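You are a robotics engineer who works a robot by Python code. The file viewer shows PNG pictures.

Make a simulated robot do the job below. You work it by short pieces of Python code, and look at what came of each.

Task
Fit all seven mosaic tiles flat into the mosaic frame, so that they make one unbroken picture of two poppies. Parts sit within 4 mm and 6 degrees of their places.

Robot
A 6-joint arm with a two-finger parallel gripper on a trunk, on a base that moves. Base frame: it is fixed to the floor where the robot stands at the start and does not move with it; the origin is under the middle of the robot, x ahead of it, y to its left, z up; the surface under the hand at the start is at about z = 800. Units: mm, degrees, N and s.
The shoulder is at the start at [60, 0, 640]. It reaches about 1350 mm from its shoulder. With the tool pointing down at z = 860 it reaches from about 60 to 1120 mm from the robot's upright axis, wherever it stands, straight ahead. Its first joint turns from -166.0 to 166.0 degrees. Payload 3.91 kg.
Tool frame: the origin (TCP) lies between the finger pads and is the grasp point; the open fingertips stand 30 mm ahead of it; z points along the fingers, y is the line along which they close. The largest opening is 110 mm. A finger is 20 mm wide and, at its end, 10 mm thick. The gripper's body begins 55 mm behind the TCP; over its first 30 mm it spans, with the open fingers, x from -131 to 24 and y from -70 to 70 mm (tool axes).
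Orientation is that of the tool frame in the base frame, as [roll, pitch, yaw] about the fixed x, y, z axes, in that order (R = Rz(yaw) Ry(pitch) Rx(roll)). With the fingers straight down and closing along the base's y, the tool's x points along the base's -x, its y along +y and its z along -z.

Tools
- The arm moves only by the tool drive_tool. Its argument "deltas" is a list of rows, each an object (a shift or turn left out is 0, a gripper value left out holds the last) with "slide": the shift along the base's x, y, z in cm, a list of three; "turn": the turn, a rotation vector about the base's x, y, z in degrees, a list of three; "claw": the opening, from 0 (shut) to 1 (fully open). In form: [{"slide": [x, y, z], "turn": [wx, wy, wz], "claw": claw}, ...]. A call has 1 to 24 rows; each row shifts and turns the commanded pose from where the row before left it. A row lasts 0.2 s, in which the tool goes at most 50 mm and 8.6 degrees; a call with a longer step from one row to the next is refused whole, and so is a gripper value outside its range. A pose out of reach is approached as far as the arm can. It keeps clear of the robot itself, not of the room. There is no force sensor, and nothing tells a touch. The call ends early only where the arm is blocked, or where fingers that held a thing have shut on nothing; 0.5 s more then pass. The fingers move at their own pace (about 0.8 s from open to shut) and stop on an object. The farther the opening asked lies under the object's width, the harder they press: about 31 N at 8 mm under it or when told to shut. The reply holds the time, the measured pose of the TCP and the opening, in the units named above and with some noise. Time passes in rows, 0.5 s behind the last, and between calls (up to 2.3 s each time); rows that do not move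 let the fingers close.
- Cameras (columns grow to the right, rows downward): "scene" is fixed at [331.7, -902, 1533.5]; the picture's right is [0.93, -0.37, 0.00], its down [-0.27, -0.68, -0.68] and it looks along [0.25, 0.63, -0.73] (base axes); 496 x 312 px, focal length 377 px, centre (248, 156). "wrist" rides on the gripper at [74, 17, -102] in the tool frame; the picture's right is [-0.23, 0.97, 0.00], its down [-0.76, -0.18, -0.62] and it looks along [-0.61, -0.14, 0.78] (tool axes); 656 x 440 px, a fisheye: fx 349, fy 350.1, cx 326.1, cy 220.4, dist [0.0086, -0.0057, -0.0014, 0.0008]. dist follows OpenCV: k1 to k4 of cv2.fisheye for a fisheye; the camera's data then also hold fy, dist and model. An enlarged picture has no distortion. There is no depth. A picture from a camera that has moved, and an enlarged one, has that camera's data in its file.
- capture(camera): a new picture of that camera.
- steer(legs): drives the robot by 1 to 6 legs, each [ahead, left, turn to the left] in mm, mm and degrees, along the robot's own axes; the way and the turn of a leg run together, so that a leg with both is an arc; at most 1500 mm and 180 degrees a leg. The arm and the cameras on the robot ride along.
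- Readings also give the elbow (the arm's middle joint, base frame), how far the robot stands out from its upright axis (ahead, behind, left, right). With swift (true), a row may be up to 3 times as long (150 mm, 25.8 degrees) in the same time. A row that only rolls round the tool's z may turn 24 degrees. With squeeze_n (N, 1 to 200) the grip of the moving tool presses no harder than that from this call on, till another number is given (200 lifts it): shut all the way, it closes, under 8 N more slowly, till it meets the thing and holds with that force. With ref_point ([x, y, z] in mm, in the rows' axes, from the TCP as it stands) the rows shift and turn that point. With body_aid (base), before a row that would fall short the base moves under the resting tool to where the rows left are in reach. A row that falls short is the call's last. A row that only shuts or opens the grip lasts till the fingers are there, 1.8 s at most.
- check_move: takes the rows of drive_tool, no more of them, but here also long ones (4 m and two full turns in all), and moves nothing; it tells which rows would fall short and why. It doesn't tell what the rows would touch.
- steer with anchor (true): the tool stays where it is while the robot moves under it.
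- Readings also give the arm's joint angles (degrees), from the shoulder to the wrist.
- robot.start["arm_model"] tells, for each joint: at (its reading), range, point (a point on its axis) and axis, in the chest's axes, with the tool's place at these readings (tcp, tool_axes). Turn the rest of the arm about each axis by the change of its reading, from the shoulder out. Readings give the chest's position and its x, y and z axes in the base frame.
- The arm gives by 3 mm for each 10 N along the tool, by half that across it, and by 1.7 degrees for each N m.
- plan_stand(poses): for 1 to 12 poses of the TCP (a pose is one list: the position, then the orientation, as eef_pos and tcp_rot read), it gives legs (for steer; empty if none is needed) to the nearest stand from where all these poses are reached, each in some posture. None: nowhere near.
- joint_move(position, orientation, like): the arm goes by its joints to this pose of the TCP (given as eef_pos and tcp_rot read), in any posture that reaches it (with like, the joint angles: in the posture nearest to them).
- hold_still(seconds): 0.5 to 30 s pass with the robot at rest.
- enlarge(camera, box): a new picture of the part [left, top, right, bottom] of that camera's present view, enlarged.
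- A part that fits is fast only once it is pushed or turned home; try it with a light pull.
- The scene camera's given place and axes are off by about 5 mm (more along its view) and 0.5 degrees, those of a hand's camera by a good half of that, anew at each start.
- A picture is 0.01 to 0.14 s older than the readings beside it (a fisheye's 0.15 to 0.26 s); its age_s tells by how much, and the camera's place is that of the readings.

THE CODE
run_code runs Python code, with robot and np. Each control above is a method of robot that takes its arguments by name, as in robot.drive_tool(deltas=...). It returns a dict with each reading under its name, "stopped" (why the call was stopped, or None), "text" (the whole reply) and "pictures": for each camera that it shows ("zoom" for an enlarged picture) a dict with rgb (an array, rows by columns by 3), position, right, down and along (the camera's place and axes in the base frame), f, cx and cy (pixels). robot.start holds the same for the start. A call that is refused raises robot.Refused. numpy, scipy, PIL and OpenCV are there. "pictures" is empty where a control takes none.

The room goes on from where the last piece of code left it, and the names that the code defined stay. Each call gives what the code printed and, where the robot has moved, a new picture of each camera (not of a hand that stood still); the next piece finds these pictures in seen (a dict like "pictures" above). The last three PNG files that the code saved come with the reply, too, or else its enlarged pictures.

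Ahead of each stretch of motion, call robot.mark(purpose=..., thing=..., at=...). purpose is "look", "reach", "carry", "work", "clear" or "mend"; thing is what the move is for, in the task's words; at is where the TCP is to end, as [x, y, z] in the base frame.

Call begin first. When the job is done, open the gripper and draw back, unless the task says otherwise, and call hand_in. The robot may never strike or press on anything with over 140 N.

Request:
begin()

```text
The code runs in /workdir/runs/start0.
time: 0.0
eef_pos: [573.5, -321.7, 1148.5]
tcp_rot: [179.9, 0.0, -180.0]
finger_gap: 110.2
joint angles: [32.2, 2.0, 0.0, 79.6, 0.1, 98.2, -32.2]
elbow: [117.7, -34.7, 1230.5]
robot x, y, heading: [0.7, 3.0, 0.1]
stands out: [707.0, 305.0, 305.0, 392.0]
chest position: [61.9, -1.7, 639.9]
chest axes: [[1.0, 0.0, -0.0028], [0.0, 1.0, 0.0012], [0.0028, -0.0012, 1.0]]
at 0 s; pictures: scene, wrist
```

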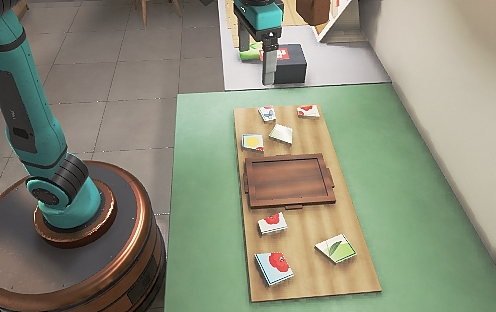

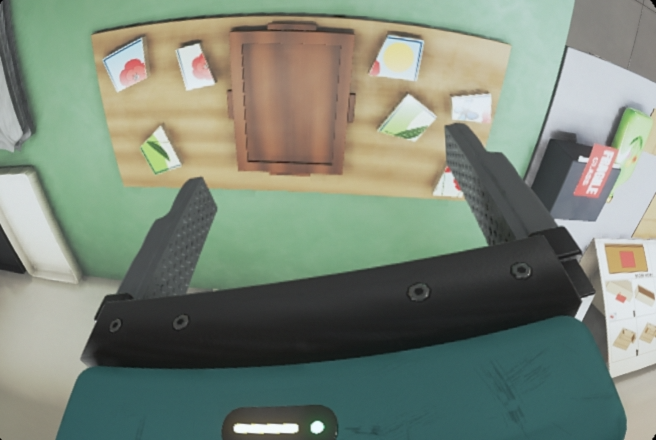

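```python
from PIL import Image
import cv2, json
print(robot.start.keys())
for k,v in robot.start.items():
    if k!='pictures': print(k,v)
for c,p in robot.start['pictures'].items():
    print(c,{k:v for k,v in p.items() if k!='rgb'})
r=robot.enlarge(camera='scene',box=[215,90,395,310])
print(r['text'])
p=r['pictures']['zoom']; print(p['rgb'].shape,{k:v for k,v in p.items() if k!='rgb'})
Z0=p
r=robot.enlarge(camera='wrist',box=[80,0,520,220])
print(r['text'])
p=r['pictures']['zoom']; print(p['rgb'].shape,{k:v for k,v in p.items() if k!='rgb'})
```

```text
dict_keys(['stopped', 'text', 'time', 'eef_pos', 'tcp_rot', 'finger_gap', 'joint angles', 'elbow', 'robot x, y, heading', 'stands out', 'chest position', 'chest axes', 'pictures', 'arm_model'])
stopped None
text time: 0.0
eef_pos: [573.5, -321.7, 1148.5]
tcp_rot: [179.9, 0.0, -180.0]
finger_gap: 110.2
joint angles: [32.2, 2.0, 0.0, 79.6, 0.1, 98.2, -32.2]
elbow: [117.7, -34.7, 1230.5]
robot x, y, heading: [0.7, 3.0, 0.1]
stands out: [707.0, 305.0, 305.0, 392.0]
chest position: [61.9, -1.7, 639.9]
chest axes: [[1.0, 0.0, -0.0028], [0.0, 1.0, 0.0012], [0.0028, -0.0012, 1.0]]
time 0.0
eef_pos [573.5, -321.7, 1148.5]
tcp_rot [179.9, 0.0, -180.0]
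finger_gap 110.2
joint angles [32.2, 2.0, 0.0, 79.6, 0.1, 98.2, -32.2]
elbow [117.7, -34.7, 1230.5]
robot x, y, heading [0.7, 3.0, 0.1]
stands out [707.0, 305.0, 305.0, 392.0]
chest position [61.9, -1.7, 639.9]
chest axes [[1.0, 0.0, -0.0028], [0.0, 1.0, 0.0012], [0.0028, -0.0012, 1.0]]
arm_model {'at': [32.21, 2.05, 0.0, 79.56, 0.1, 98.24, -32.16], 'range': [[-164.0, 164.0], [-84.0, 118.0], [0.0, 0.0], [2.0, 147.0], [-164.0, 164.0], [-115.0, 115.0], [-172.0, 172.0]], 'point': [[-1.4, 0.6, -149.3], [-1.8, 0.8, 0.7], [3.1, -2.4, 178.4], [53.5, -34.5, 591.7], [194.2, -123.1, 663.5], [505.5, -319.2, 718.9], [505.9, -319.3, 648.9]], 'axis': [[0.0028, -0.0012, -1.0], [0.533, 0.8461, 0.0005], [0.0, 0.0, 0.0], [0.533, 0.8461, 0.0005], [0.8367, -0.5271, 0.1489], [0.5327, 0.8463, 0.0022], [0.006, -0.0012, -1.0]], 'slides': [False, False, False, False, False, False, False], 'tcp': [506.7, -319.5, 513.9], 'tool_axes': [[-1.0, 0.0005, -0.006], [0.0006, 1.0, -0.0012], [0.006, -0.0012, -1.0]]}
scene {'position': array([ 331.7, -902. , 1533.5]), 'right': array([ 0.929 , -0.3701,  0.    ]), 'down': array([-0.2706, -0.6792, -0.6822]), 'along': array([ 0.2525,  0.6338, -0.7311]), 'f': 377.4, 'cx': 248.0, 'cy': 156.0, 'age_s': 0.065}
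wrist {'position': array([ 500.2, -305.4, 1252.2]), 'right': array([0.2277, 0.9737, 0.0016]), 'down': array([ 0.7614, -0.1792,  0.6231]), 'along': array([ 0.6069, -0.1407, -0.7822]), 'f': 349.0, 'cx': 326.1, 'cy': 220.4, 'fy': 350.1, 'dist': array([ 0.0086, -0.0057, -0.0014,  0.0008]), 'model': 'fisheye', 'age_s': 0.216}
1.42 times; it has an f, cx and cy of its own
(312, 496, 3) {'position': array([ 331.7, -902. , 1533.5]), 'right': array([ 0.929 , -0.3701,  0.    ]), 'down': array([-0.2706, -0.6792, -0.6822]), 'along': array([ 0.2525,  0.6338, -0.7311]), 'f': 535.3, 'cx': 167.2, 'cy': 93.6, 'age_s': 0.065}
1.07 times; it has an f, cx and cy of its own
(656, 656, 3) {'position': array([ 500.2, -305.4, 1252.2]), 'right': array([0.2277, 0.9737, 0.0016]), 'down': array([ 0.7614, -0.1792,  0.6231]), 'along': array([ 0.6069, -0.1407, -0.7822]), 'f': 372.5, 'cx': 382.4, 'cy': 498.9, 'age_s': 0.216}
at 0 s; pictures: 002_zoom.png, 003_zoom.png
```

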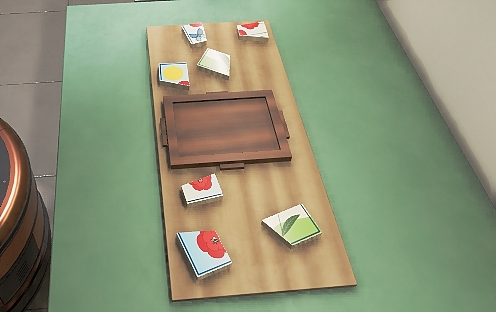

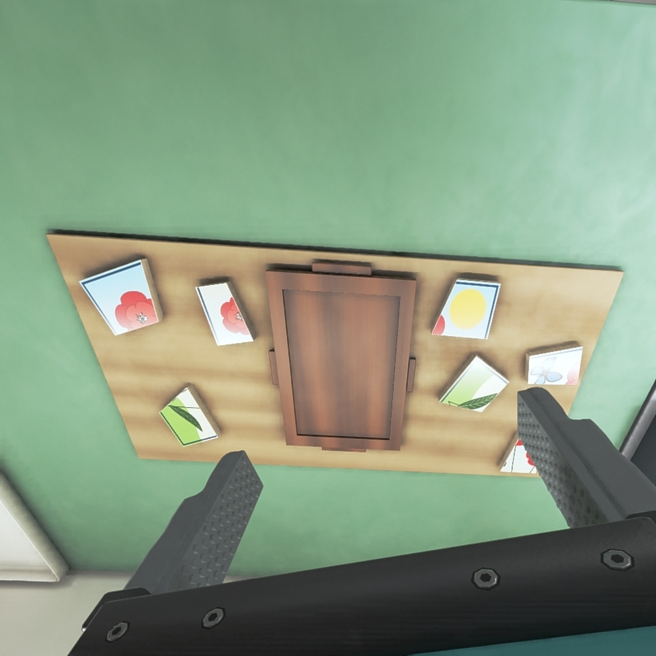

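```python
def proj(p,P):
    P=np.asarray(P,float); d=P-p['position']
    x=d@p['right']; y=d@p['down']; z=d@p['along']
    if p.get('model')=='fisheye':
        r=np.hypot(x,y); th=np.arctan2(r,z); k=p['dist']
        td=th*(1+k[0]*th**2+k[1]*th**4+k[2]*th**6+k[3]*th**8)
        s=td/np.maximum(r,1e-9)
        return np.stack([p['f']*x*s+p['cx'],p.get('fy',p['f'])*y*s+p['cy']],-1)
    return np.stack([p['f']*x/z+p['cx'],p.get('fy',p['f'])*y/z+p['cy']],-1)
def ray(p,uv):
    uv=np.asarray(uv,float)
    a=(uv[...,0]-p['cx'])/p['f']; b=(uv[...,1]-p['cy'])/p.get('fy',p['f'])
    if p.get('model')=='fisheye':
        td=np.hypot(a,b); th=td.copy(); k=p['dist']
        for _ in range(10): th=td/(1+k[0]*th**2+k[1]*th**4+k[2]*th**6+k[3]*th**8)
        s=np.sin(th)/np.maximum(td,1e-9); a=a*s;b=b*s;c=np.cos(th)
    else: c=np.ones_like(a)
    d=a[...,None]*p['right']+b[...,None]*p['down']+c[...,None]*p['along']
    return d/np.linalg.norm(d,axis=-1,keepdims=True)
def unproj(p,uv,z):
    d=ray(p,uv); t=(z-p['position'][2])/d[...,2]
    return p['position']+t[...,None]*d
def ortho(p,cx,cy,z,w,h,s):
    # picture: right = +x, up = +y ; s px/mm
    xs=cx+(np.arange(int(w*s))-(w*s-1)/2)/s; ys=cy-(np.arange(int(h*s))-(h*s-1)/2)/s
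    X,Y=np.meshgrid(xs,ys); uv=proj(p,np.stack([X,Y,np.full_like(X,z)],-1)).astype(np.float32)
    return cv2.remap(p['rgb'],uv[...,0],uv[...,1],cv2.INTER_CUBIC)
def save(a,n): Image.fromarray(np.clip(a,0,255).astype(np.uint8)).save(n)
sc={'A':(274,268),'B':(272,223),'C':(336,249),'D':(253,143),'E':(281,134),'F':(267,114),'G':(308,112)}
SZ={}
for k,(u,v) in sc.items():
    r=robot.enlarge(camera='scene',box=[u-40,v-25,u+40,v+25]); SZ[k]=r['pictures']['zoom']
print(r['text'])
r=robot.enlarge(camera='scene',box=[236,147,344,215]); SZ['frame']=r['pictures']['zoom']
ims=[SZ[k]['rgb'] for k in SZ]
save(np.vstack([np.hstack(ims[i:i+2]) for i in range(0,4,2)]),'s1.png')
save(np.vstack([np.hstack(ims[i:i+2]) for i in range(4,8,2)]),'s2.png')
```

```text
6.20 times; it has an f, cx and cy of its own
at 0 s; pictures: s1.png, s2.png
```

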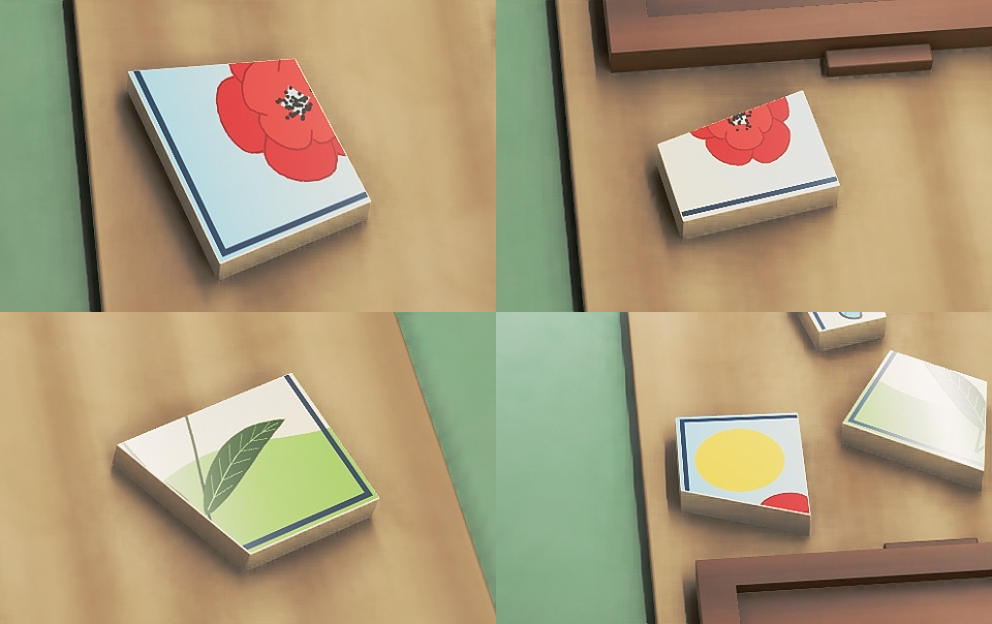

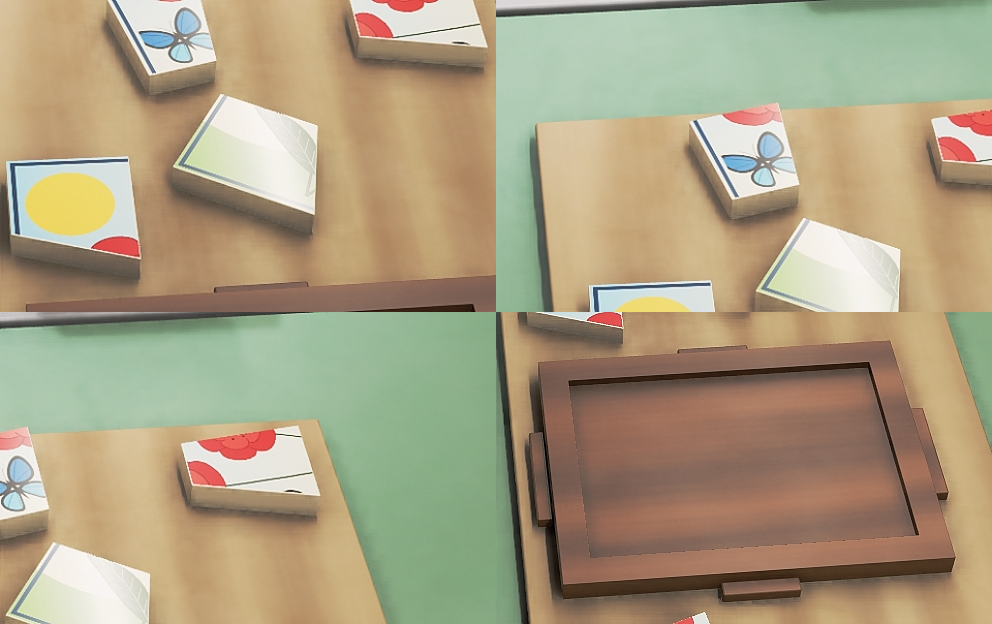

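```python
wc={'A':(126,65),'B':(197,66),'C':(160,150),'D':(398,57),'E':(407,117),'F':(471,107),'G':(450,182)}
WZ={}
for k,(u,v) in wc.items():
    r=robot.enlarge(camera='wrist',box=[u-45,v-45,u+45,v+45]); WZ[k]=r['pictures']['zoom']
print(r['text'])
r=robot.enlarge(camera='wrist',box=[210,15,375,180]); WZ['frame']=r['pictures']['zoom']
print(r['text'])
ims=[WZ[k]['rgb'] for k in WZ]
print([i.shape for i in ims])
for k in WZ: print(k,{a:b for a,b in WZ[k].items() if a!='rgb'})
save(np.vstack([np.hstack(ims[i:i+2]) for i in range(0,4,2)]),'s1.png')
save(np.vstack([np.hstack(ims[i:i+2]) for i in range(4,8,2)]),'s2.png')
```

```text
6.15 times; it has an f, cx and cy of its own
3.26 times; it has an f, cx and cy of its own
[(656, 656, 3), (656, 656, 3), (656, 656, 3), (656, 656, 3), (656, 656, 3), (656, 656, 3), (656, 656, 3), (656, 656, 3)]
A {'position': array([ 500.2, -305.4, 1252.2]), 'right': array([0.2277, 0.9737, 0.0016]), 'down': array([ 0.7614, -0.1792,  0.6231]), 'along': array([ 0.6069, -0.1407, -0.7822]), 'f': 1337.3, 'cx': 1315.4, 'cy': 1098.0, 'age_s': 0.216}
B {'position': array([ 500.2, -305.4, 1252.2]), 'right': array([0.2277, 0.9737, 0.0016]), 'down': array([ 0.7614, -0.1792,  0.6231]), 'along': array([ 0.6069, -0.1407, -0.7822]), 'f': 1733.5, 'cx': 1084.9, 'cy': 1226.6, 'age_s': 0.216}
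C {'position': array([ 500.2, -305.4, 1252.2]), 'right': array([0.2277, 0.9737, 0.0016]), 'down': array([ 0.7614, -0.1792,  0.6231]), 'along': array([ 0.6069, -0.1407, -0.7822]), 'f': 1830.8, 'cx': 1318.4, 'cy': 756.0, 'age_s': 0.216}
D {'position': array([ 500.2, -305.4, 1252.2]), 'right': array([0.2277, 0.9737, 0.0016]), 'down': array([ 0.7614, -0.1792,  0.6231]), 'along': array([ 0.6069, -0.1407, -0.7822]), 'f': 1851.6, 'cx': -114.8, 'cy': 1307.7, 'age_s': 0.216}
E {'position': array([ 500.2, -305.4, 1252.2]), 'right': array([0.2277, 0.9737, 0.0016]), 'down': array([ 0.7614, -0.1792,  0.6231]), 'along': array([ 0.6069, -0.1407, -0.7822]), 'f': 2159.3, 'cx': -218.7, 'cy': 1020.5, 'age_s': 0.216}
F {'position': array([ 500.2, -305.4, 1252.2]), 'right': array([0.2277, 0.9737, 0.0016]), 'down': array([ 0.7614, -0.1792,  0.6231]), 'along': array([ 0.6069, -0.1407, -0.7822]), 'f': 1837.7, 'cx': -547.8, 'cy': 1015.1, 'age_s': 0.216}
G {'position': array([ 500.2, -305.4, 1252.2]), 'right': array([0.2277, 0.9737, 0.0016]), 'down': array([ 0.7614, -0.1792,  0.6231]), 'along': array([ 0.6069, -0.1407, -0.7822]), 'f': 2146.6, 'cx': -494.1, 'cy': 588.7, 'age_s': 0.216}
frame {'position': array([ 500.2, -305.4, 1252.2]), 'right': array([0.2277, 0.9737, 0.0016]), 'down': array([ 0.7614, -0.1792,  0.6231]), 'along': array([ 0.6069, -0.1407, -0.7822]), 'f': 1137.3, 'cx': 460.5, 'cy': 787.9, 'age_s': 0.216}
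at 0 s; pictures: s1.png, s2.png
```

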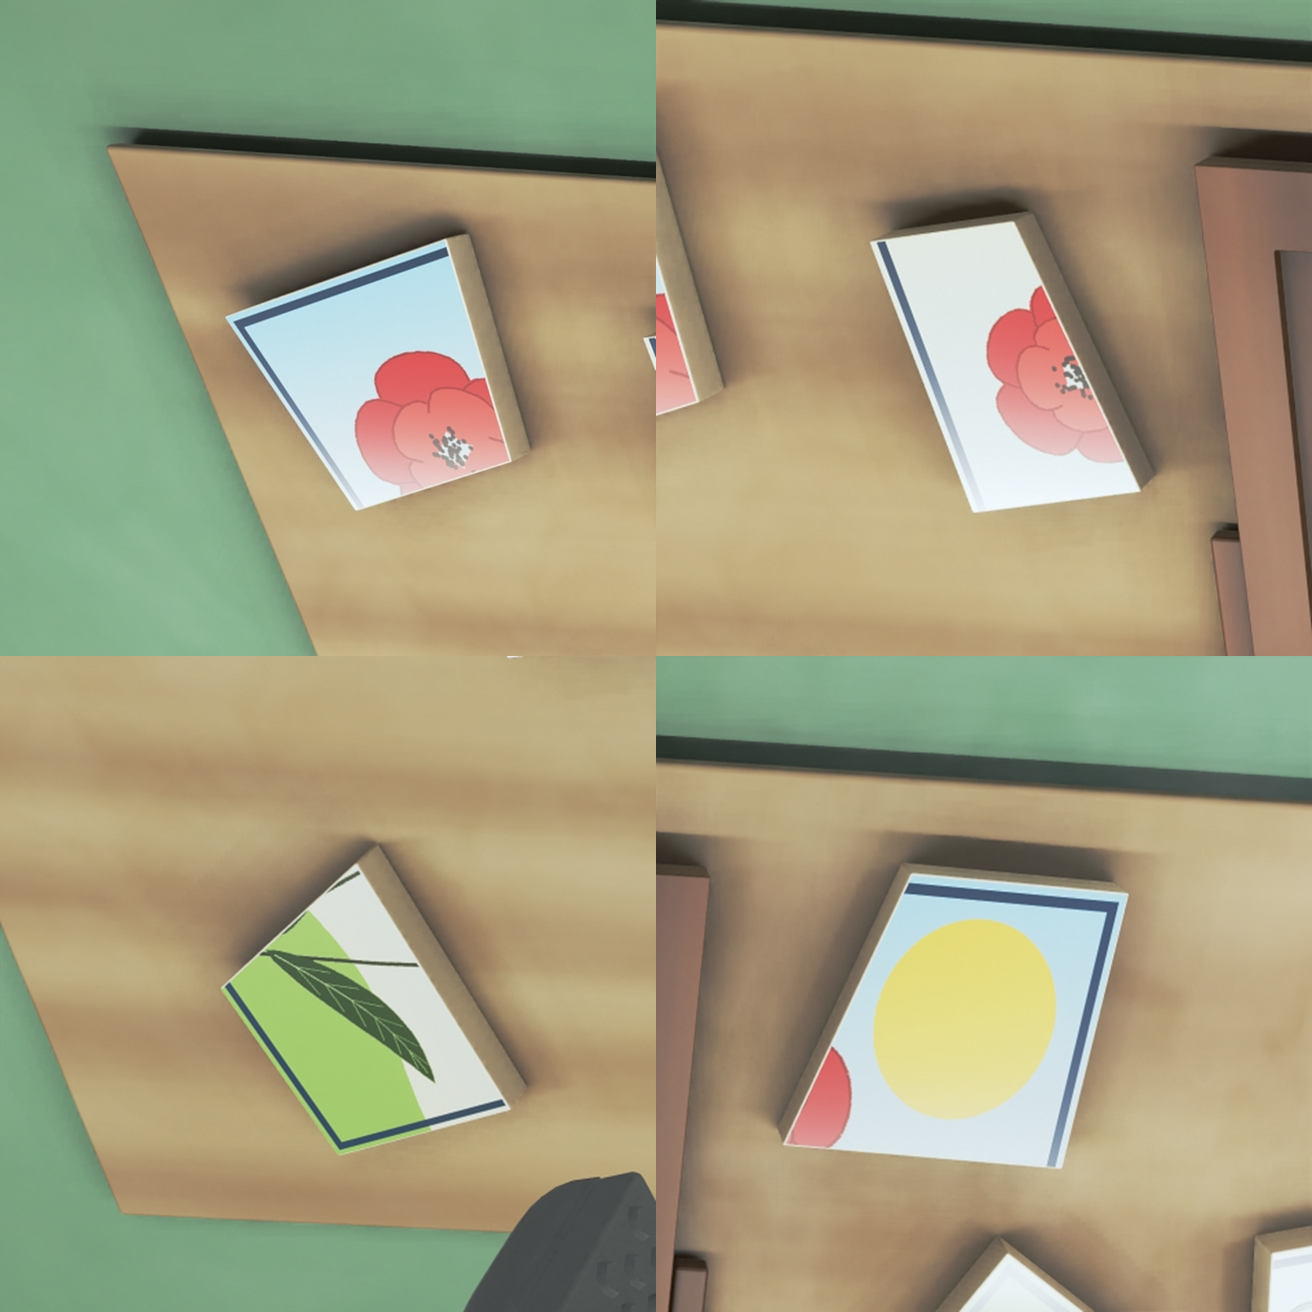

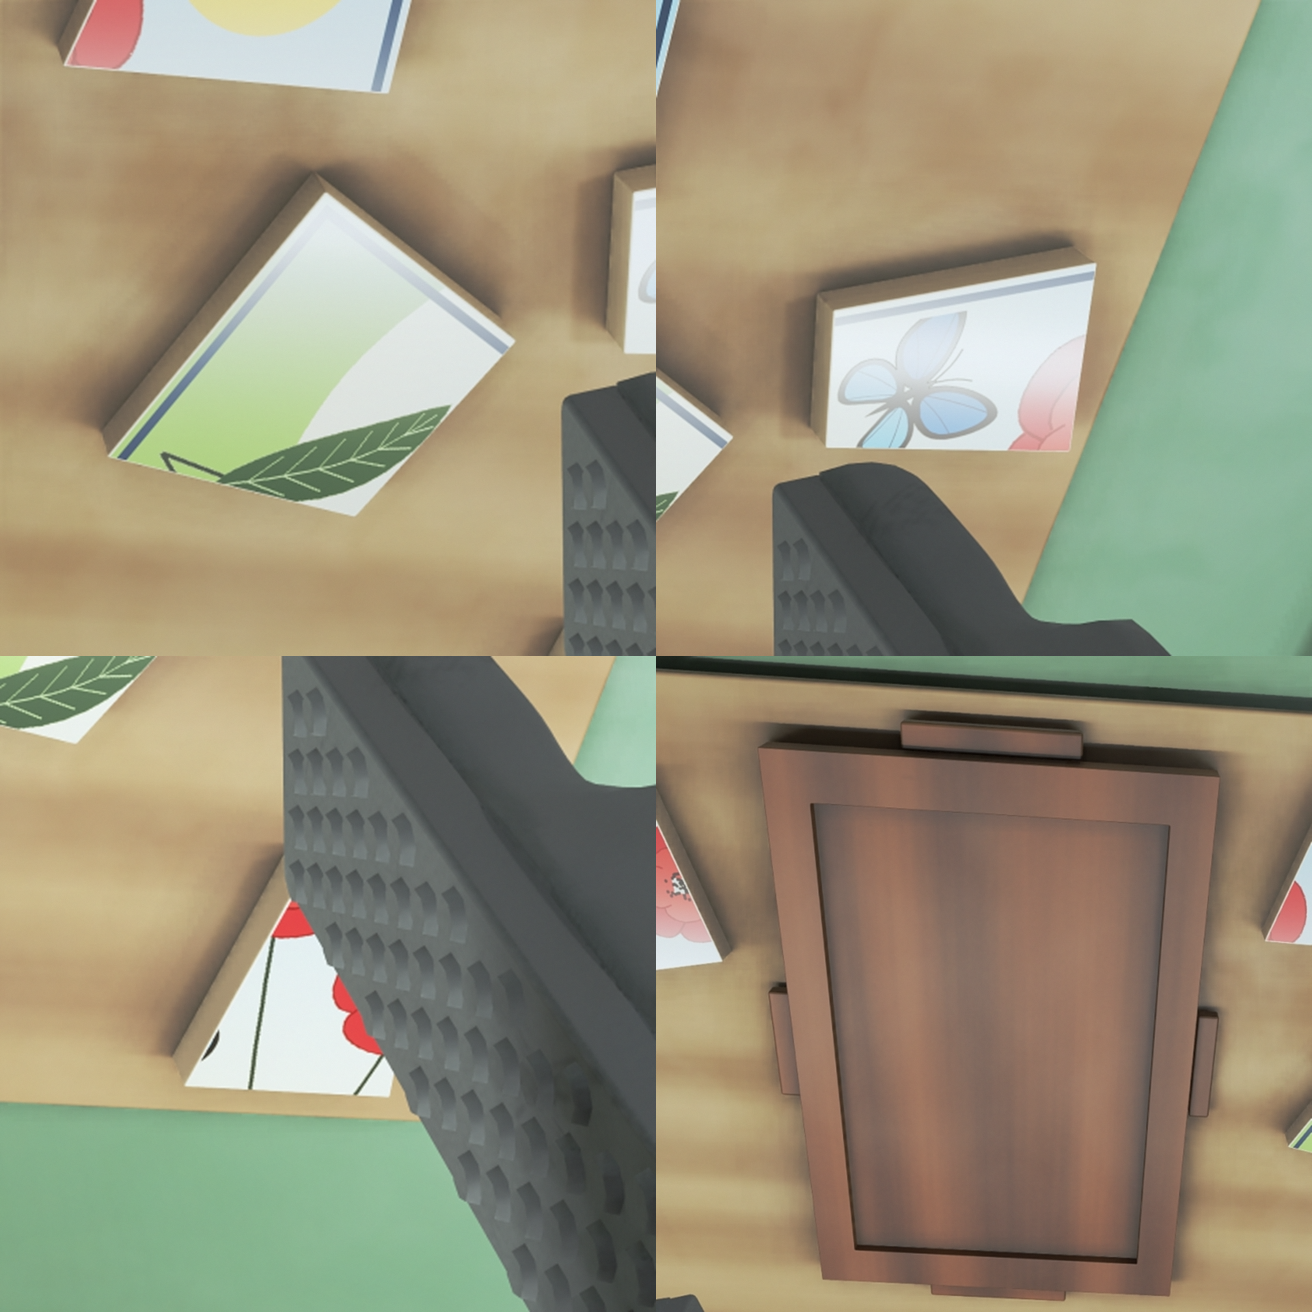

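```python
np.set_printoptions(precision=1,suppress=True,linewidth=150)
SP={'A':[(128,71),(296,58),(371,201),(220,265)],'B':[(163,144),(307,91),(343,184),(186,221)],
'C':[(117,132),(292,61),(379,186),(249,243)],'D':[(180,105),(302,101),(314,203),(185,178)],
'E':[(221,94),(318,125),(314,216),(173,167)],'F':[(193,121),(282,103),(303,185),(237,198)],
'G':[(181,131),(299,114),(320,184),(192,172)],
'frame':[(72,69),(373,50),(422,223),(94,245),(42,50),(394,29),(459,246),(66,273)]}
WP={'A':[(447,239),(511,461),(356,510),(226,318)],'B':[(358,222),(484,490),(318,512),(215,242)],
'C':[(357,208),(510,452),(339,499),(221,331)],'D':[(472,238),(406,512),(129,488),(255,217)],
'E':[(515,342),(355,516),(109,456),(326,193)],'F':[(440,263),(414,451),(170,447),(177,310)],
'frame':[(154,147),(199,593),(481,607),(514,169),(103,92),(167,623),(514,640),(563,121)]}
def tri(obs):
    A=np.zeros((3,3));b=np.zeros(3)
    for p,uv in obs:
        d=ray(p,uv);M=np.eye(3)-np.outer(d,d);A+=M;b+=M@p['position']
    X=np.linalg.solve(A,b)
    e=[np.linalg.norm(np.cross(X-p['position'],ray(p,uv))) for p,uv in obs]
    return X,np.array(e)
WP['frame']=[(514,169),(481,607),(199,593),(154,147),(563,121),(514,640),(167,623),(103,92)]
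for k in WP:
    for a,b in zip(SP[k],WP[k]):
        print(k,*tri([(SZ[k],a),(WZ[k],b)]))
```

```text
A [ 488.6 -547.1  817.2] [0.6 0.6]
A [ 543.1 -563.5  817.1] [0.3 0.3]
A [ 544.4 -618.6  816.5] [0.7 0.7]
A [ 490.6 -620.2  816.4] [1. 1.]
B [ 526.8 -474.6  817.4] [0.1 0.1]
B [ 585.1 -472.5  816.7] [0.1 0.1]
B [ 580.3 -513.5  817.1] [0.4 0.4]
B [ 522.6 -507.   817.4] [0.7 0.7]
C [ 616.2 -574.2  816.4] [0.6 0.6]
C [ 687.  -571.8  815.5] [0.3 0.3]
C [ 689.2 -624.5  815.4] [0.7 0.7]
C [ 637.6 -626.5  815.5] [0.8 0.8]
D [ 591.9 -202.5  818.7] [0.9 0.9]
D [ 643.8 -218.2  816.6] [0.9 0.9]
D [ 624.1 -278.   816.9] [0.5 0.5]
D [ 577.8 -245.4  818.8] [0.7 0.7]
E [ 699.5 -195.4  816.1] [0.7 0.7]
E [ 731.5 -230.1  815.7] [0.8 0.8]
E [ 705.2 -280.5  814.9] [0.3 0.3]
E [ 659.9 -231.3  816.4] [0.6 0.6]
F [ 676.8 -113.8  816.8] [1. 1.]
F [ 723.1 -114.3  814. ] [1. 1.]
F [ 707.5 -173.   815.1] [0.7 0.7]
F [ 673.8 -172.5  817.5] [1.2 1.2]
frame [ 579.4 -304.5  817.7] [0.4 0.4]
frame [ 743.3 -352.3  815.5] [0.4 0.4]
frame [ 708.1 -469.1  816. ] [0.1 0.1]
frame [ 544.7 -421.   818.3] [0.1 0.1]
frame [ 568.9 -285.8  818.7] [0.3 0.3]
frame [ 763.1 -341.7  814.8] [0.1 0.1]
frame [ 718.9 -488.5  815.3] [0.4 0.4]
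frame [ 525.6 -431.2  817.3] [0.5 0.5]
at 0 s; pictures: none, as the robot has not moved
```

```python
r=robot.enlarge(camera='wrist',box=[560,225,656,385]); save(r['pictures']['zoom']['rgb'],'s1.png')
FZ=[]
for (u,v) in [(252,163),(317,158),(328,196),(256,200)]:
    r=robot.enlarge(camera='scene',box=[u-40,v-25,u+40,v+25]); FZ.append(r['pictures']['zoom'])
save(np.vstack([np.hstack([FZ[0]['rgb'],FZ[1]['rgb']]),np.hstack([FZ[3]['rgb'],FZ[2]['rgb']])]),'s2.png')
FW=[]
for (u,v) in [(262,55),(322,55),(322,145),(262,145)]:
    r=robot.enlarge(camera='wrist',box=[u-45,v-45,u+45,v+45]); FW.append(r['pictures']['zoom'])
save(np.vstack([np.hstack([FW[0]['rgb'],FW[1]['rgb']]),np.hstack([FW[3]['rgb'],FW[2]['rgb']])]),'s3.png')
np.set_printoptions(precision=4)
for i in range(3):
    r=robot.capture(camera='wrist'); print(r.keys(), r['text'], {k:v for k,v in r['pictures']['wrist'].items() if k!='rgb'})
```

```text
dict_keys(['stopped', 'text', 'taken', 'pictures']) taken {'position': array([ 500.2, -305.4, 1252.2]), 'right': array([0.2277, 0.9737, 0.0016]), 'down': array([ 0.7614, -0.1792,  0.6231]), 'along': array([ 0.6069, -0.1407, -0.7822]), 'f': 349.0, 'cx': 326.1, 'cy': 220.4, 'fy': 350.1, 'dist': array([ 0.0086, -0.0057, -0.0014,  0.0008]), 'model': 'fisheye', 'age_s': 0.216}
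dict_keys(['stopped', 'text', 'taken', 'pictures']) taken {'position': array([ 500.2, -305.4, 1252.2]), 'right': array([0.2277, 0.9737, 0.0016]), 'down': array([ 0.7614, -0.1792,  0.6231]), 'along': array([ 0.6069, -0.1407, -0.7822]), 'f': 349.0, 'cx': 326.1, 'cy': 220.4, 'fy': 350.1, 'dist': array([ 0.0086, -0.0057, -0.0014,  0.0008]), 'model': 'fisheye', 'age_s': 0.216}
dict_keys(['stopped', 'text', 'taken', 'pictures']) taken {'position': array([ 500.2, -305.4, 1252.2]), 'right': array([0.2277, 0.9737, 0.0016]), 'down': array([ 0.7614, -0.1792,  0.6231]), 'along': array([ 0.6069, -0.1407, -0.7822]), 'f': 349.0, 'cx': 326.1, 'cy': 220.4, 'fy': 350.1, 'dist': array([ 0.0086, -0.0057, -0.0014,  0.0008]), 'model': 'fisheye', 'age_s': 0.216}
at 0 s; pictures: s1.png, s2.png, s3.png
```

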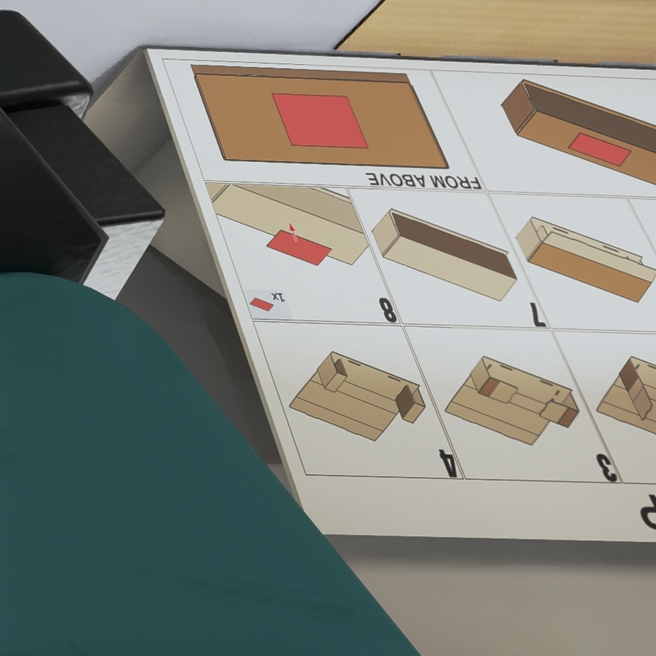

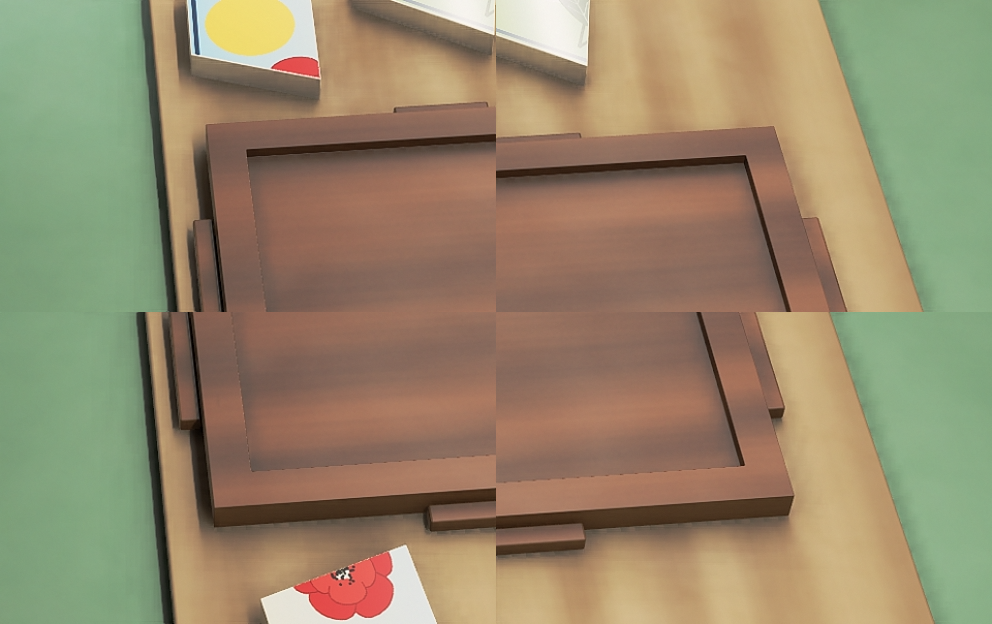

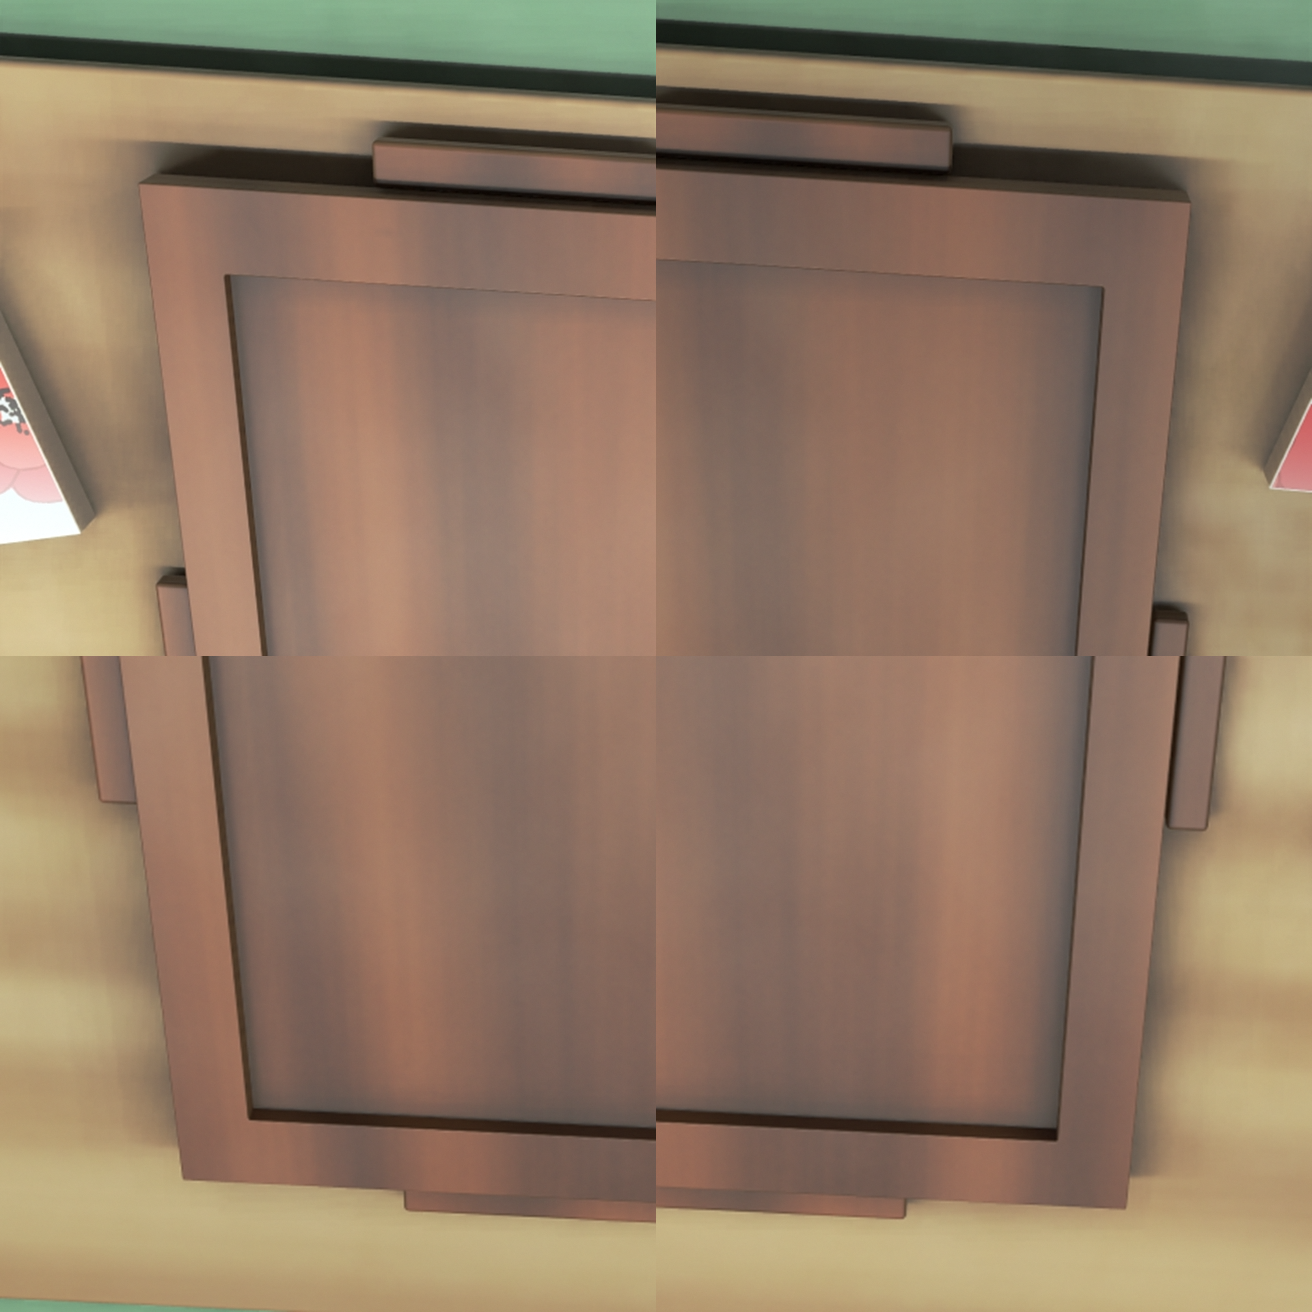

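```python
from scipy import ndimage as ndi, optimize as opt
from scipy.spatial.transform import Rotation as Rot
np.set_printoptions(precision=2)
def fixpic(p):
    if not p.get('fixed'):
        p['cx']-=0.5; p['cy']-=0.5; p['fixed']=True
    return p
for p in list(SZ.values())+list(WZ.values())+FZ+FW: fixpic(p)
def edge(p,a,b,w=4,pol=0,t0=0.08,t1=0.92,inside=None,ch=None,mask=None,thr=4,tol=0.8):
    """subpixel line near a-b. pol=+1: brighter on the 'inside' side. returns two end points on the fitted line, rms, n"""
    a=np.array(a,float);b=np.array(b,float);L=np.linalg.norm(b-a);d=(b-a)/L;n=np.array([-d[1],d[0]])
    if inside is not None and (np.array(inside)-a)@n<0: n=-n
    im=p['rgb'].astype(float); g=im.mean(2) if ch is None else im@np.array(ch)
    ts=np.arange(t0*L,t1*L,2.0); ss=np.arange(-w-2,w+2.01,0.25)
    C=a+ts[:,None]*d; H,W=g.shape
    ok=(C[:,0]>w+3)&(C[:,0]<W-w-4)&(C[:,1]>w+3)&(C[:,1]<H-w-4)
    if mask is not None: ok&=mask(C)
    ts=ts[ok];C=C[ok]
    if len(ts)<6: return None
    pr=0
    for o in (-2,-1,0,1,2):
        P=C[:,None,:]+ss[None,:,None]*n+o*d
        pr=pr+ndi.map_coordinates(g,[P[...,1],P[...,0]],order=1,mode='nearest')/5
    gr=ndi.gaussian_filter1d(pr,2.4,axis=1,order=1)*4
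    gr=np.abs(gr) if pol==0 else gr*pol
    gr2=gr[:,8:-8]; i=gr2.argmax(1)+8; r_=np.arange(len(ts))
    y0,y1,y2=gr[r_,i-1],gr[r_,i],gr[r_,i+1]
    s=ss[i]+0.25*np.clip(0.5*(y0-y2)/np.minimum(y0-2*y1+y2,-1e-9),-1,1)
    good=y1>thr; ts=ts[good];s=s[good]
    if len(ts)<6: return None
    rng=np.random.default_rng(0);best=None
    for _ in range(150):
        j,k=rng.choice(len(ts),2,replace=False)
        if abs(ts[j]-ts[k])<4: continue
        m=(s[k]-s[j])/(ts[k]-ts[j]); inl=np.abs(s-s[j]-m*(ts-ts[j]))<tol
        if best is None or inl.sum()>best.sum(): best=inl
    for _ in range(2):
        c=np.polyfit(ts[best],s[best],1); res=s-np.polyval(c,ts); best=np.abs(res)<tol
    if best.sum()<6: return None
    te=np.percentile(ts[best],[5,95])
    return a+te[:,None]*d+np.polyval(c,te)[:,None]*n, res[best].std(), int(best.sum()), len(C)
def isect(l1,l2):
    h=lambda l:np.cross([*l[0],1],[*l[1],1]); x=np.cross(h(l1),h(l2)); return x[:2]/x[2]
def quad(p,Q,w=3,**kw):
    Q=np.array(Q,float);c=Q.mean(0)
    E=[edge(p,Q[i],Q[(i+1)%4],w=w,pol=1,inside=c,**kw) for i in range(4)]
    return np.array([isect(E[i-1][0],E[i][0]) for i in range(4)]),E
SQ={};WQ={}
for k in 'ABCDEFG':
    SQ[k],E=quad(SZ[k],SP[k]); print(k,'s',(SQ[k]-SP[k]).ravel(),[(round(e[1],2),e[2],e[3]) for e in E])
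    if k!='G':
        WQ[k],E=quad(WZ[k],WP[k]); print(k,'w',(WQ[k]-WP[k]).ravel(),[(round(e[1],2),e[2],e[3]) for e in E])
def quad0(p,Q):
    Q=np.array(Q,float)
    E=[edge(p,Q[i],Q[(i+1)%4],w=2,pol=0,thr=1.5) for i in range(4)]
    print([(round(e[1],2),e[2],e[3]) for e in E])
    return np.array([isect(E[i-1][0],E[i][0]) for i in range(4)])
for nm,sl in (('fi',slice(0,4)),('fo',slice(4,8))):
    SQ[nm]=quad0(SZ['frame'],SP['frame'][sl]); WQ[nm]=quad0(WZ['frame'],WP['frame'][sl]); SZ[nm]=SZ['frame'];WZ[nm]=WZ['frame']
    print((SQ[nm]-SP['frame'][sl]).ravel(),(WQ[nm]-WP['frame'][sl]).ravel())
def adj(p,x):
    R=Rot.from_rotvec(np.radians(x[3:6])).as_matrix(); q=dict(p); q['position']=p['position']+x[:3]
    for a in ('right','down','along'): q[a]=R@p[a]
    return q
def res(x):
    o=[x[:3]/5,x[3:6]/0.5,x[6:9]/3,x[9:12]/0.3]
    for k in WQ:
        z=x[13] if k[0]=='f' else x[12]
        o.append(((unproj(adj(SZ[k],x[:6]),SQ[k],z)-unproj(adj(WZ[k],x[6:12]),WQ[k],z))[:,:2]/0.2).ravel())
    return np.concatenate(o)
s=opt.least_squares(res,np.r_[np.zeros(12),816,816],loss='soft_l1'); X0=s.x; print(X0, res(X0)[12:].std()*0.2)
T0={}
for k in SQ:
    z=X0[13] if k[0]=='f' else X0[12]
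    a=unproj(adj(SZ[k],X0[:6]),SQ[k],z); b=unproj(adj(WZ[k],X0[6:12]),WQ[k],z) if k in WQ else a
    T0[k]=(a+2*b)/3
    print(k,T0[k][:,:2].ravel(),np.linalg.norm(np.roll(a,-1,0)-a,axis=1),np.linalg.norm(np.roll(b,-1,0)-b,axis=1))
```

```text
A s [-0.91 -0.07 -0.72 -0.73  0.19  0.04 -0.63 -1.02] [(np.float64(0.22), 69, 71), (np.float64(0.15), 68, 68), (np.float64(0.03), 69, 69), (np.float64(0.04), 91, 91)]
A w [-1.3  -1.27  0.67  0.32 -0.68  0.64 -2.11 -2.14] [(np.float64(0.03), 98, 98), (np.float64(0.05), 69, 69), (np.float64(0.03), 98, 98), (np.float64(0.06), 99, 99)]
B s [-2.38 -0.63 -0.72 -2.01  0.85  0.97  0.59  0.38] [(np.float64(0.3), 54, 65), (np.float64(0.04), 42, 42), (np.float64(0.04), 68, 68), (np.float64(0.05), 34, 34)]
B w [-0.6  -1.44  0.86  1.06 -1.46  0.51 -2.05 -1.1 ] [(np.float64(0.04), 125, 125), (np.float64(0.06), 71, 71), (np.float64(0.03), 122, 122), (np.float64(0.07), 61, 61)]
C s [-1.    0.23 -0.82 -1.01  1.03 -0.05  0.96 -0.46] [(np.float64(0.04), 80, 80), (np.float64(0.12), 64, 64), (np.float64(0.04), 60, 60), (np.float64(0.03), 73, 73)]
C w [-1.07 -2.14  0.8   1.03 -0.87  1.11 -1.42  0.62] [(np.float64(0.04), 121, 121), (np.float64(0.13), 75, 75), (np.float64(0.06), 82, 87), (np.float64(0.08), 77, 78)]
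D s [-1.15 -0.16 -0.68 -1.07  0.6   0.48 -1.    0.39] [(np.float64(0.09), 52, 52), (np.float64(0.13), 44, 44), (np.float64(0.08), 56, 56), (np.float64(0.16), 31, 31)]
D w [ 0.6  -1.4  -0.59  0.44 -3.18  0.77 -0.3  -0.65] [(np.float64(0.03), 119, 119), (np.float64(0.15), 117, 117), (np.float64(0.04), 126, 126), (np.float64(0.06), 92, 92)]
E s [-0.78 -0.7  -0.7  -0.    0.24 -1.42 -0.94 -0.49] [(np.float64(0.14), 43, 43), (np.float64(0.17), 39, 39), (np.float64(0.05), 63, 63), (np.float64(0.04), 37, 37)]
E w [ 0.96 -1.66 -0.47  0.5  -3.04  0.68 -0.96 -2.02] [(np.float64(0.23), 90, 100), (np.float64(0.25), 69, 107), (np.float64(0.03), 144, 144), (np.float64(0.03), 102, 102)]
F s [-0.69  0.08 -0.47 -1.46  0.12 -0.87 -1.35  1.5 ] [(np.float64(0.12), 18, 39), (np.float64(0.14), 36, 36), (np.float64(0.06), 29, 29), (np.float64(0.04), 38, 38)]
F w [ 0.18 -1.06 -0.69  0.74 -1.03  0.23 -0.04 -0.21] [(np.float64(0.1), 80, 80), (np.float64(0.32), 101, 103), (np.float64(0.1), 58, 58), (np.float64(0.04), 113, 113)]
G s [ 0.63  4.57 -1.45 -1.84  0.16 -0.49 -0.8   1.23] [(np.float64(0.3), 13, 51), (np.float64(0.11), 31, 31), (np.float64(0.14), 48, 54), (np.float64(0.05), 18, 18)]
[(np.float64(0.11), 127, 127), (np.float64(0.04), 76, 76), (np.float64(0.24), 139, 139), (np.float64(0.2), 74, 75)]
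[(np.float64(0.04), 185, 185), (np.float64(0.04), 119, 119), (np.float64(0.05), 189, 189), (np.float64(0.15), 152, 152)]
[-0.5  -0.84 -0.26 -0.63  0.83  0.04 -0.28  0.6 ] [ 0.26 -0.93  0.2   0.72 -0.9   0.71 -0.83 -1.21]
[(np.float64(0.22), 149, 149), (np.float64(0.36), 88, 96), (np.float64(0.1), 166, 166), (np.float64(0.11), 85, 95)]
[(np.float64(0.28), 219, 219), (np.float64(0.27), 131, 146), (np.float64(0.3), 191, 225), (np.float64(0.12), 194, 194)]
[ 0.15 -0.56 -0.12 -1.14  0.25 -1.19  0.76 -0.93] [ 0.11 -0.41 -1.28  0.14 -1.59 -0.08 -0.52 -0.7 ]
[  0.75   0.34  -0.49  -0.13  -0.16   0.32  -0.27  -0.12   0.18  -0.21   0.02  -0.13 818.96 818.99] 0.12980892802893707
A [ 488.02 -548.68  542.68 -564.78  544.04 -620.05  490.02 -621.52] [57.   55.41 54.03 72.8 ] [56.97 55.23 54.05 72.91]
B [ 525.85 -475.97  584.51 -473.68  579.75 -515.45  522.09 -508.9 ] [58.72 42.21 58.07 33.23] [58.7  41.95 58.01 33.1 ]
C [ 615.   -575.4   685.82 -572.52  688.22 -625.62  636.8  -627.65] [70.8  53.09 51.38 56.6 ] [70.92 53.19 51.5  56.62]
D [ 590.64 -204.12  642.05 -220.71  622.8  -280.75  576.74 -247.17] [54.06 63.32 57.22 45.32] [54.   62.9  56.89 45.2 ]
E [ 696.99 -198.11  728.8  -232.99  702.83 -283.42  657.7  -233.91] [47.17 56.75 66.96 53.29] [47.22 56.71 67.01 53.1 ]
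F [ 674.45 -117.    719.53 -119.06  704.8  -176.7   671.72 -175.15] [45.22 59.69 33.1  58.42] [45.08 59.4  33.11 58.11]
G [ 781.03 -159.93  840.42 -164.39  825.45 -213.89  773.06 -185.84] [59.56 51.72 59.42 27.11] [59.56 51.72 59.42 27.11]
fi [ 578.32 -306.07  741.29 -354.11  706.84 -470.92  543.88 -422.86] [169.82 121.73 169.89 121.69] [169.95 121.8  169.9  121.8 ]
fo [ 568.25 -287.3   760.4  -344.    717.13 -490.01  525.26 -432.92] [200.4  152.22 200.3  152.25] [200.31 152.33 200.14 151.62]
at 0 s; pictures: none, as the robot has not moved
```

```python
for k in 'BFG':
    SQ[k],E=quad(SZ[k],SP[k],ch=[1,0,0]); print(k,'s',(SQ[k]-SP[k]).ravel(),[(round(e[1],2),e[2],e[3]) for e in E])
T0['G']=unproj(adj(SZ['G'],X0[:6]),SQ['G'],X0[12]); print(T0['G'])
# corner order (clockwise from above): index of picture top-left corner
TL={'A':3,'B':1,'C':0,'D':3,'E':0,'F':0,'G':3}
def R2(a): a=np.radians(a); return np.array([[np.cos(a),-np.sin(a)],[np.sin(a),np.cos(a)]])
SH={};ANG={}
for k in 'ADFGBEC':
    Q=np.roll(T0[k][:,:2],-TL[k],0)
    d=(Q[1]-Q[0])+(Q[2]-Q[3]); a=np.degrees(np.arctan2(d[1],d[0])); ANG[k]=a
    SH[k]=(Q-Q[0])@R2(a); print(k,round(a,1),SH[k].ravel())
org={'A':(-59.5,83.5),'D':(59.5-45.2,83.5),'F':(-59.5,28.5),'G':(-13.4,28.5),'B':(59.5-42,28.5),'E':(-59.5,-30.5),'C':(59.5-70.9,-30.5)}
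s=4; W,H=130,180
X,Y=np.meshgrid((np.arange(W*s)-W*s/2)/s,-(np.arange(H*s)-H*s/2)/s)
out=np.zeros((H*s,W*s,3),np.uint8)
for k in org:
    Q0=T0[k][TL[k],:2]; P=(np.stack([X,Y],-1)-org[k])@R2(ANG[k]).T+Q0
    p=adj(WZ[k],X0[6:12]) if k in 'CE' else adj(SZ[k],X0[:6])
    uv=proj(p,np.dstack([P,np.full_like(X,X0[12])])).astype(np.float32)
    im=cv2.remap(p['rgb'],uv[...,0],uv[...,1],cv2.INTER_CUBIC)
    m=np.zeros(X.shape,np.uint8); q=SH[k]+org[k]
    cv2.fillPoly(m,[np.round(np.c_[q[:,0]*s+W*s/2,H*s/2-q[:,1]*s]).astype(np.int32)],1)
    out[m>0]=im[m>0]
save(out,'s1.png')
FG=[]
for (u,v) in [(195,205),(465,150)]:
    r=robot.enlarge(camera='wrist',box=[u-50,v-50,u+50,v+50]); FG.append(fixpic(r['pictures']['zoom']))
save(np.hstack([f['rgb'] for f in FG]),'s2.png')
```

```text
B s [-2.39 -0.61 -0.65 -1.88  0.88  1.    0.58  0.4 ] [(np.float64(0.25), 57, 65), (np.float64(0.04), 42, 42), (np.float64(0.04), 68, 68), (np.float64(0.05), 34, 34)]
F s [-0.84 -0.13 -0.61 -1.66  0.19 -0.88 -1.35  1.52] [(np.float64(0.34), 33, 39), (np.float64(0.14), 36, 36), (np.float64(0.06), 29, 29), (np.float64(0.04), 38, 38)]
G s [-1.09 -2.04 -1.25 -1.17  0.19 -0.42 -0.75  1.16] [(np.float64(0.33), 33, 51), (np.float64(0.11), 30, 31), (np.float64(0.12), 47, 54), (np.float64(0.05), 18, 18)]
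[[ 782.44 -155.28  818.96]
 [ 840.27 -164.87  818.96]
 [ 825.44 -213.93  818.96]
 [ 773.1  -185.81  818.96]]
A 91.5 [  0.     0.    72.87   0.09  55.34 -54.13   0.05 -54.04]
D 72.2 [  0.     0.    45.24  -0.05  45.18 -54.07 -17.86 -54.13]
F -2.6 [  0.     0.    45.13   0.02  33.07 -58.24  -0.04 -58.21]
G 73.1 [  0.     0.    31.92  -0.07  39.56 -58.18 -11.71 -58.25]
B -96.5 [  0.     0.    42.03   0.    42.06 -58.03   8.92 -58.02]
E -47.6 [  0.     0.    47.2    0.    66.97 -53.16  -0.02 -53.16]
C 2.3 [  0.     0.    70.88   0.04  71.15 -53.12  19.69 -53.08]
at 0 s; pictures: s1.png, s2.png
```

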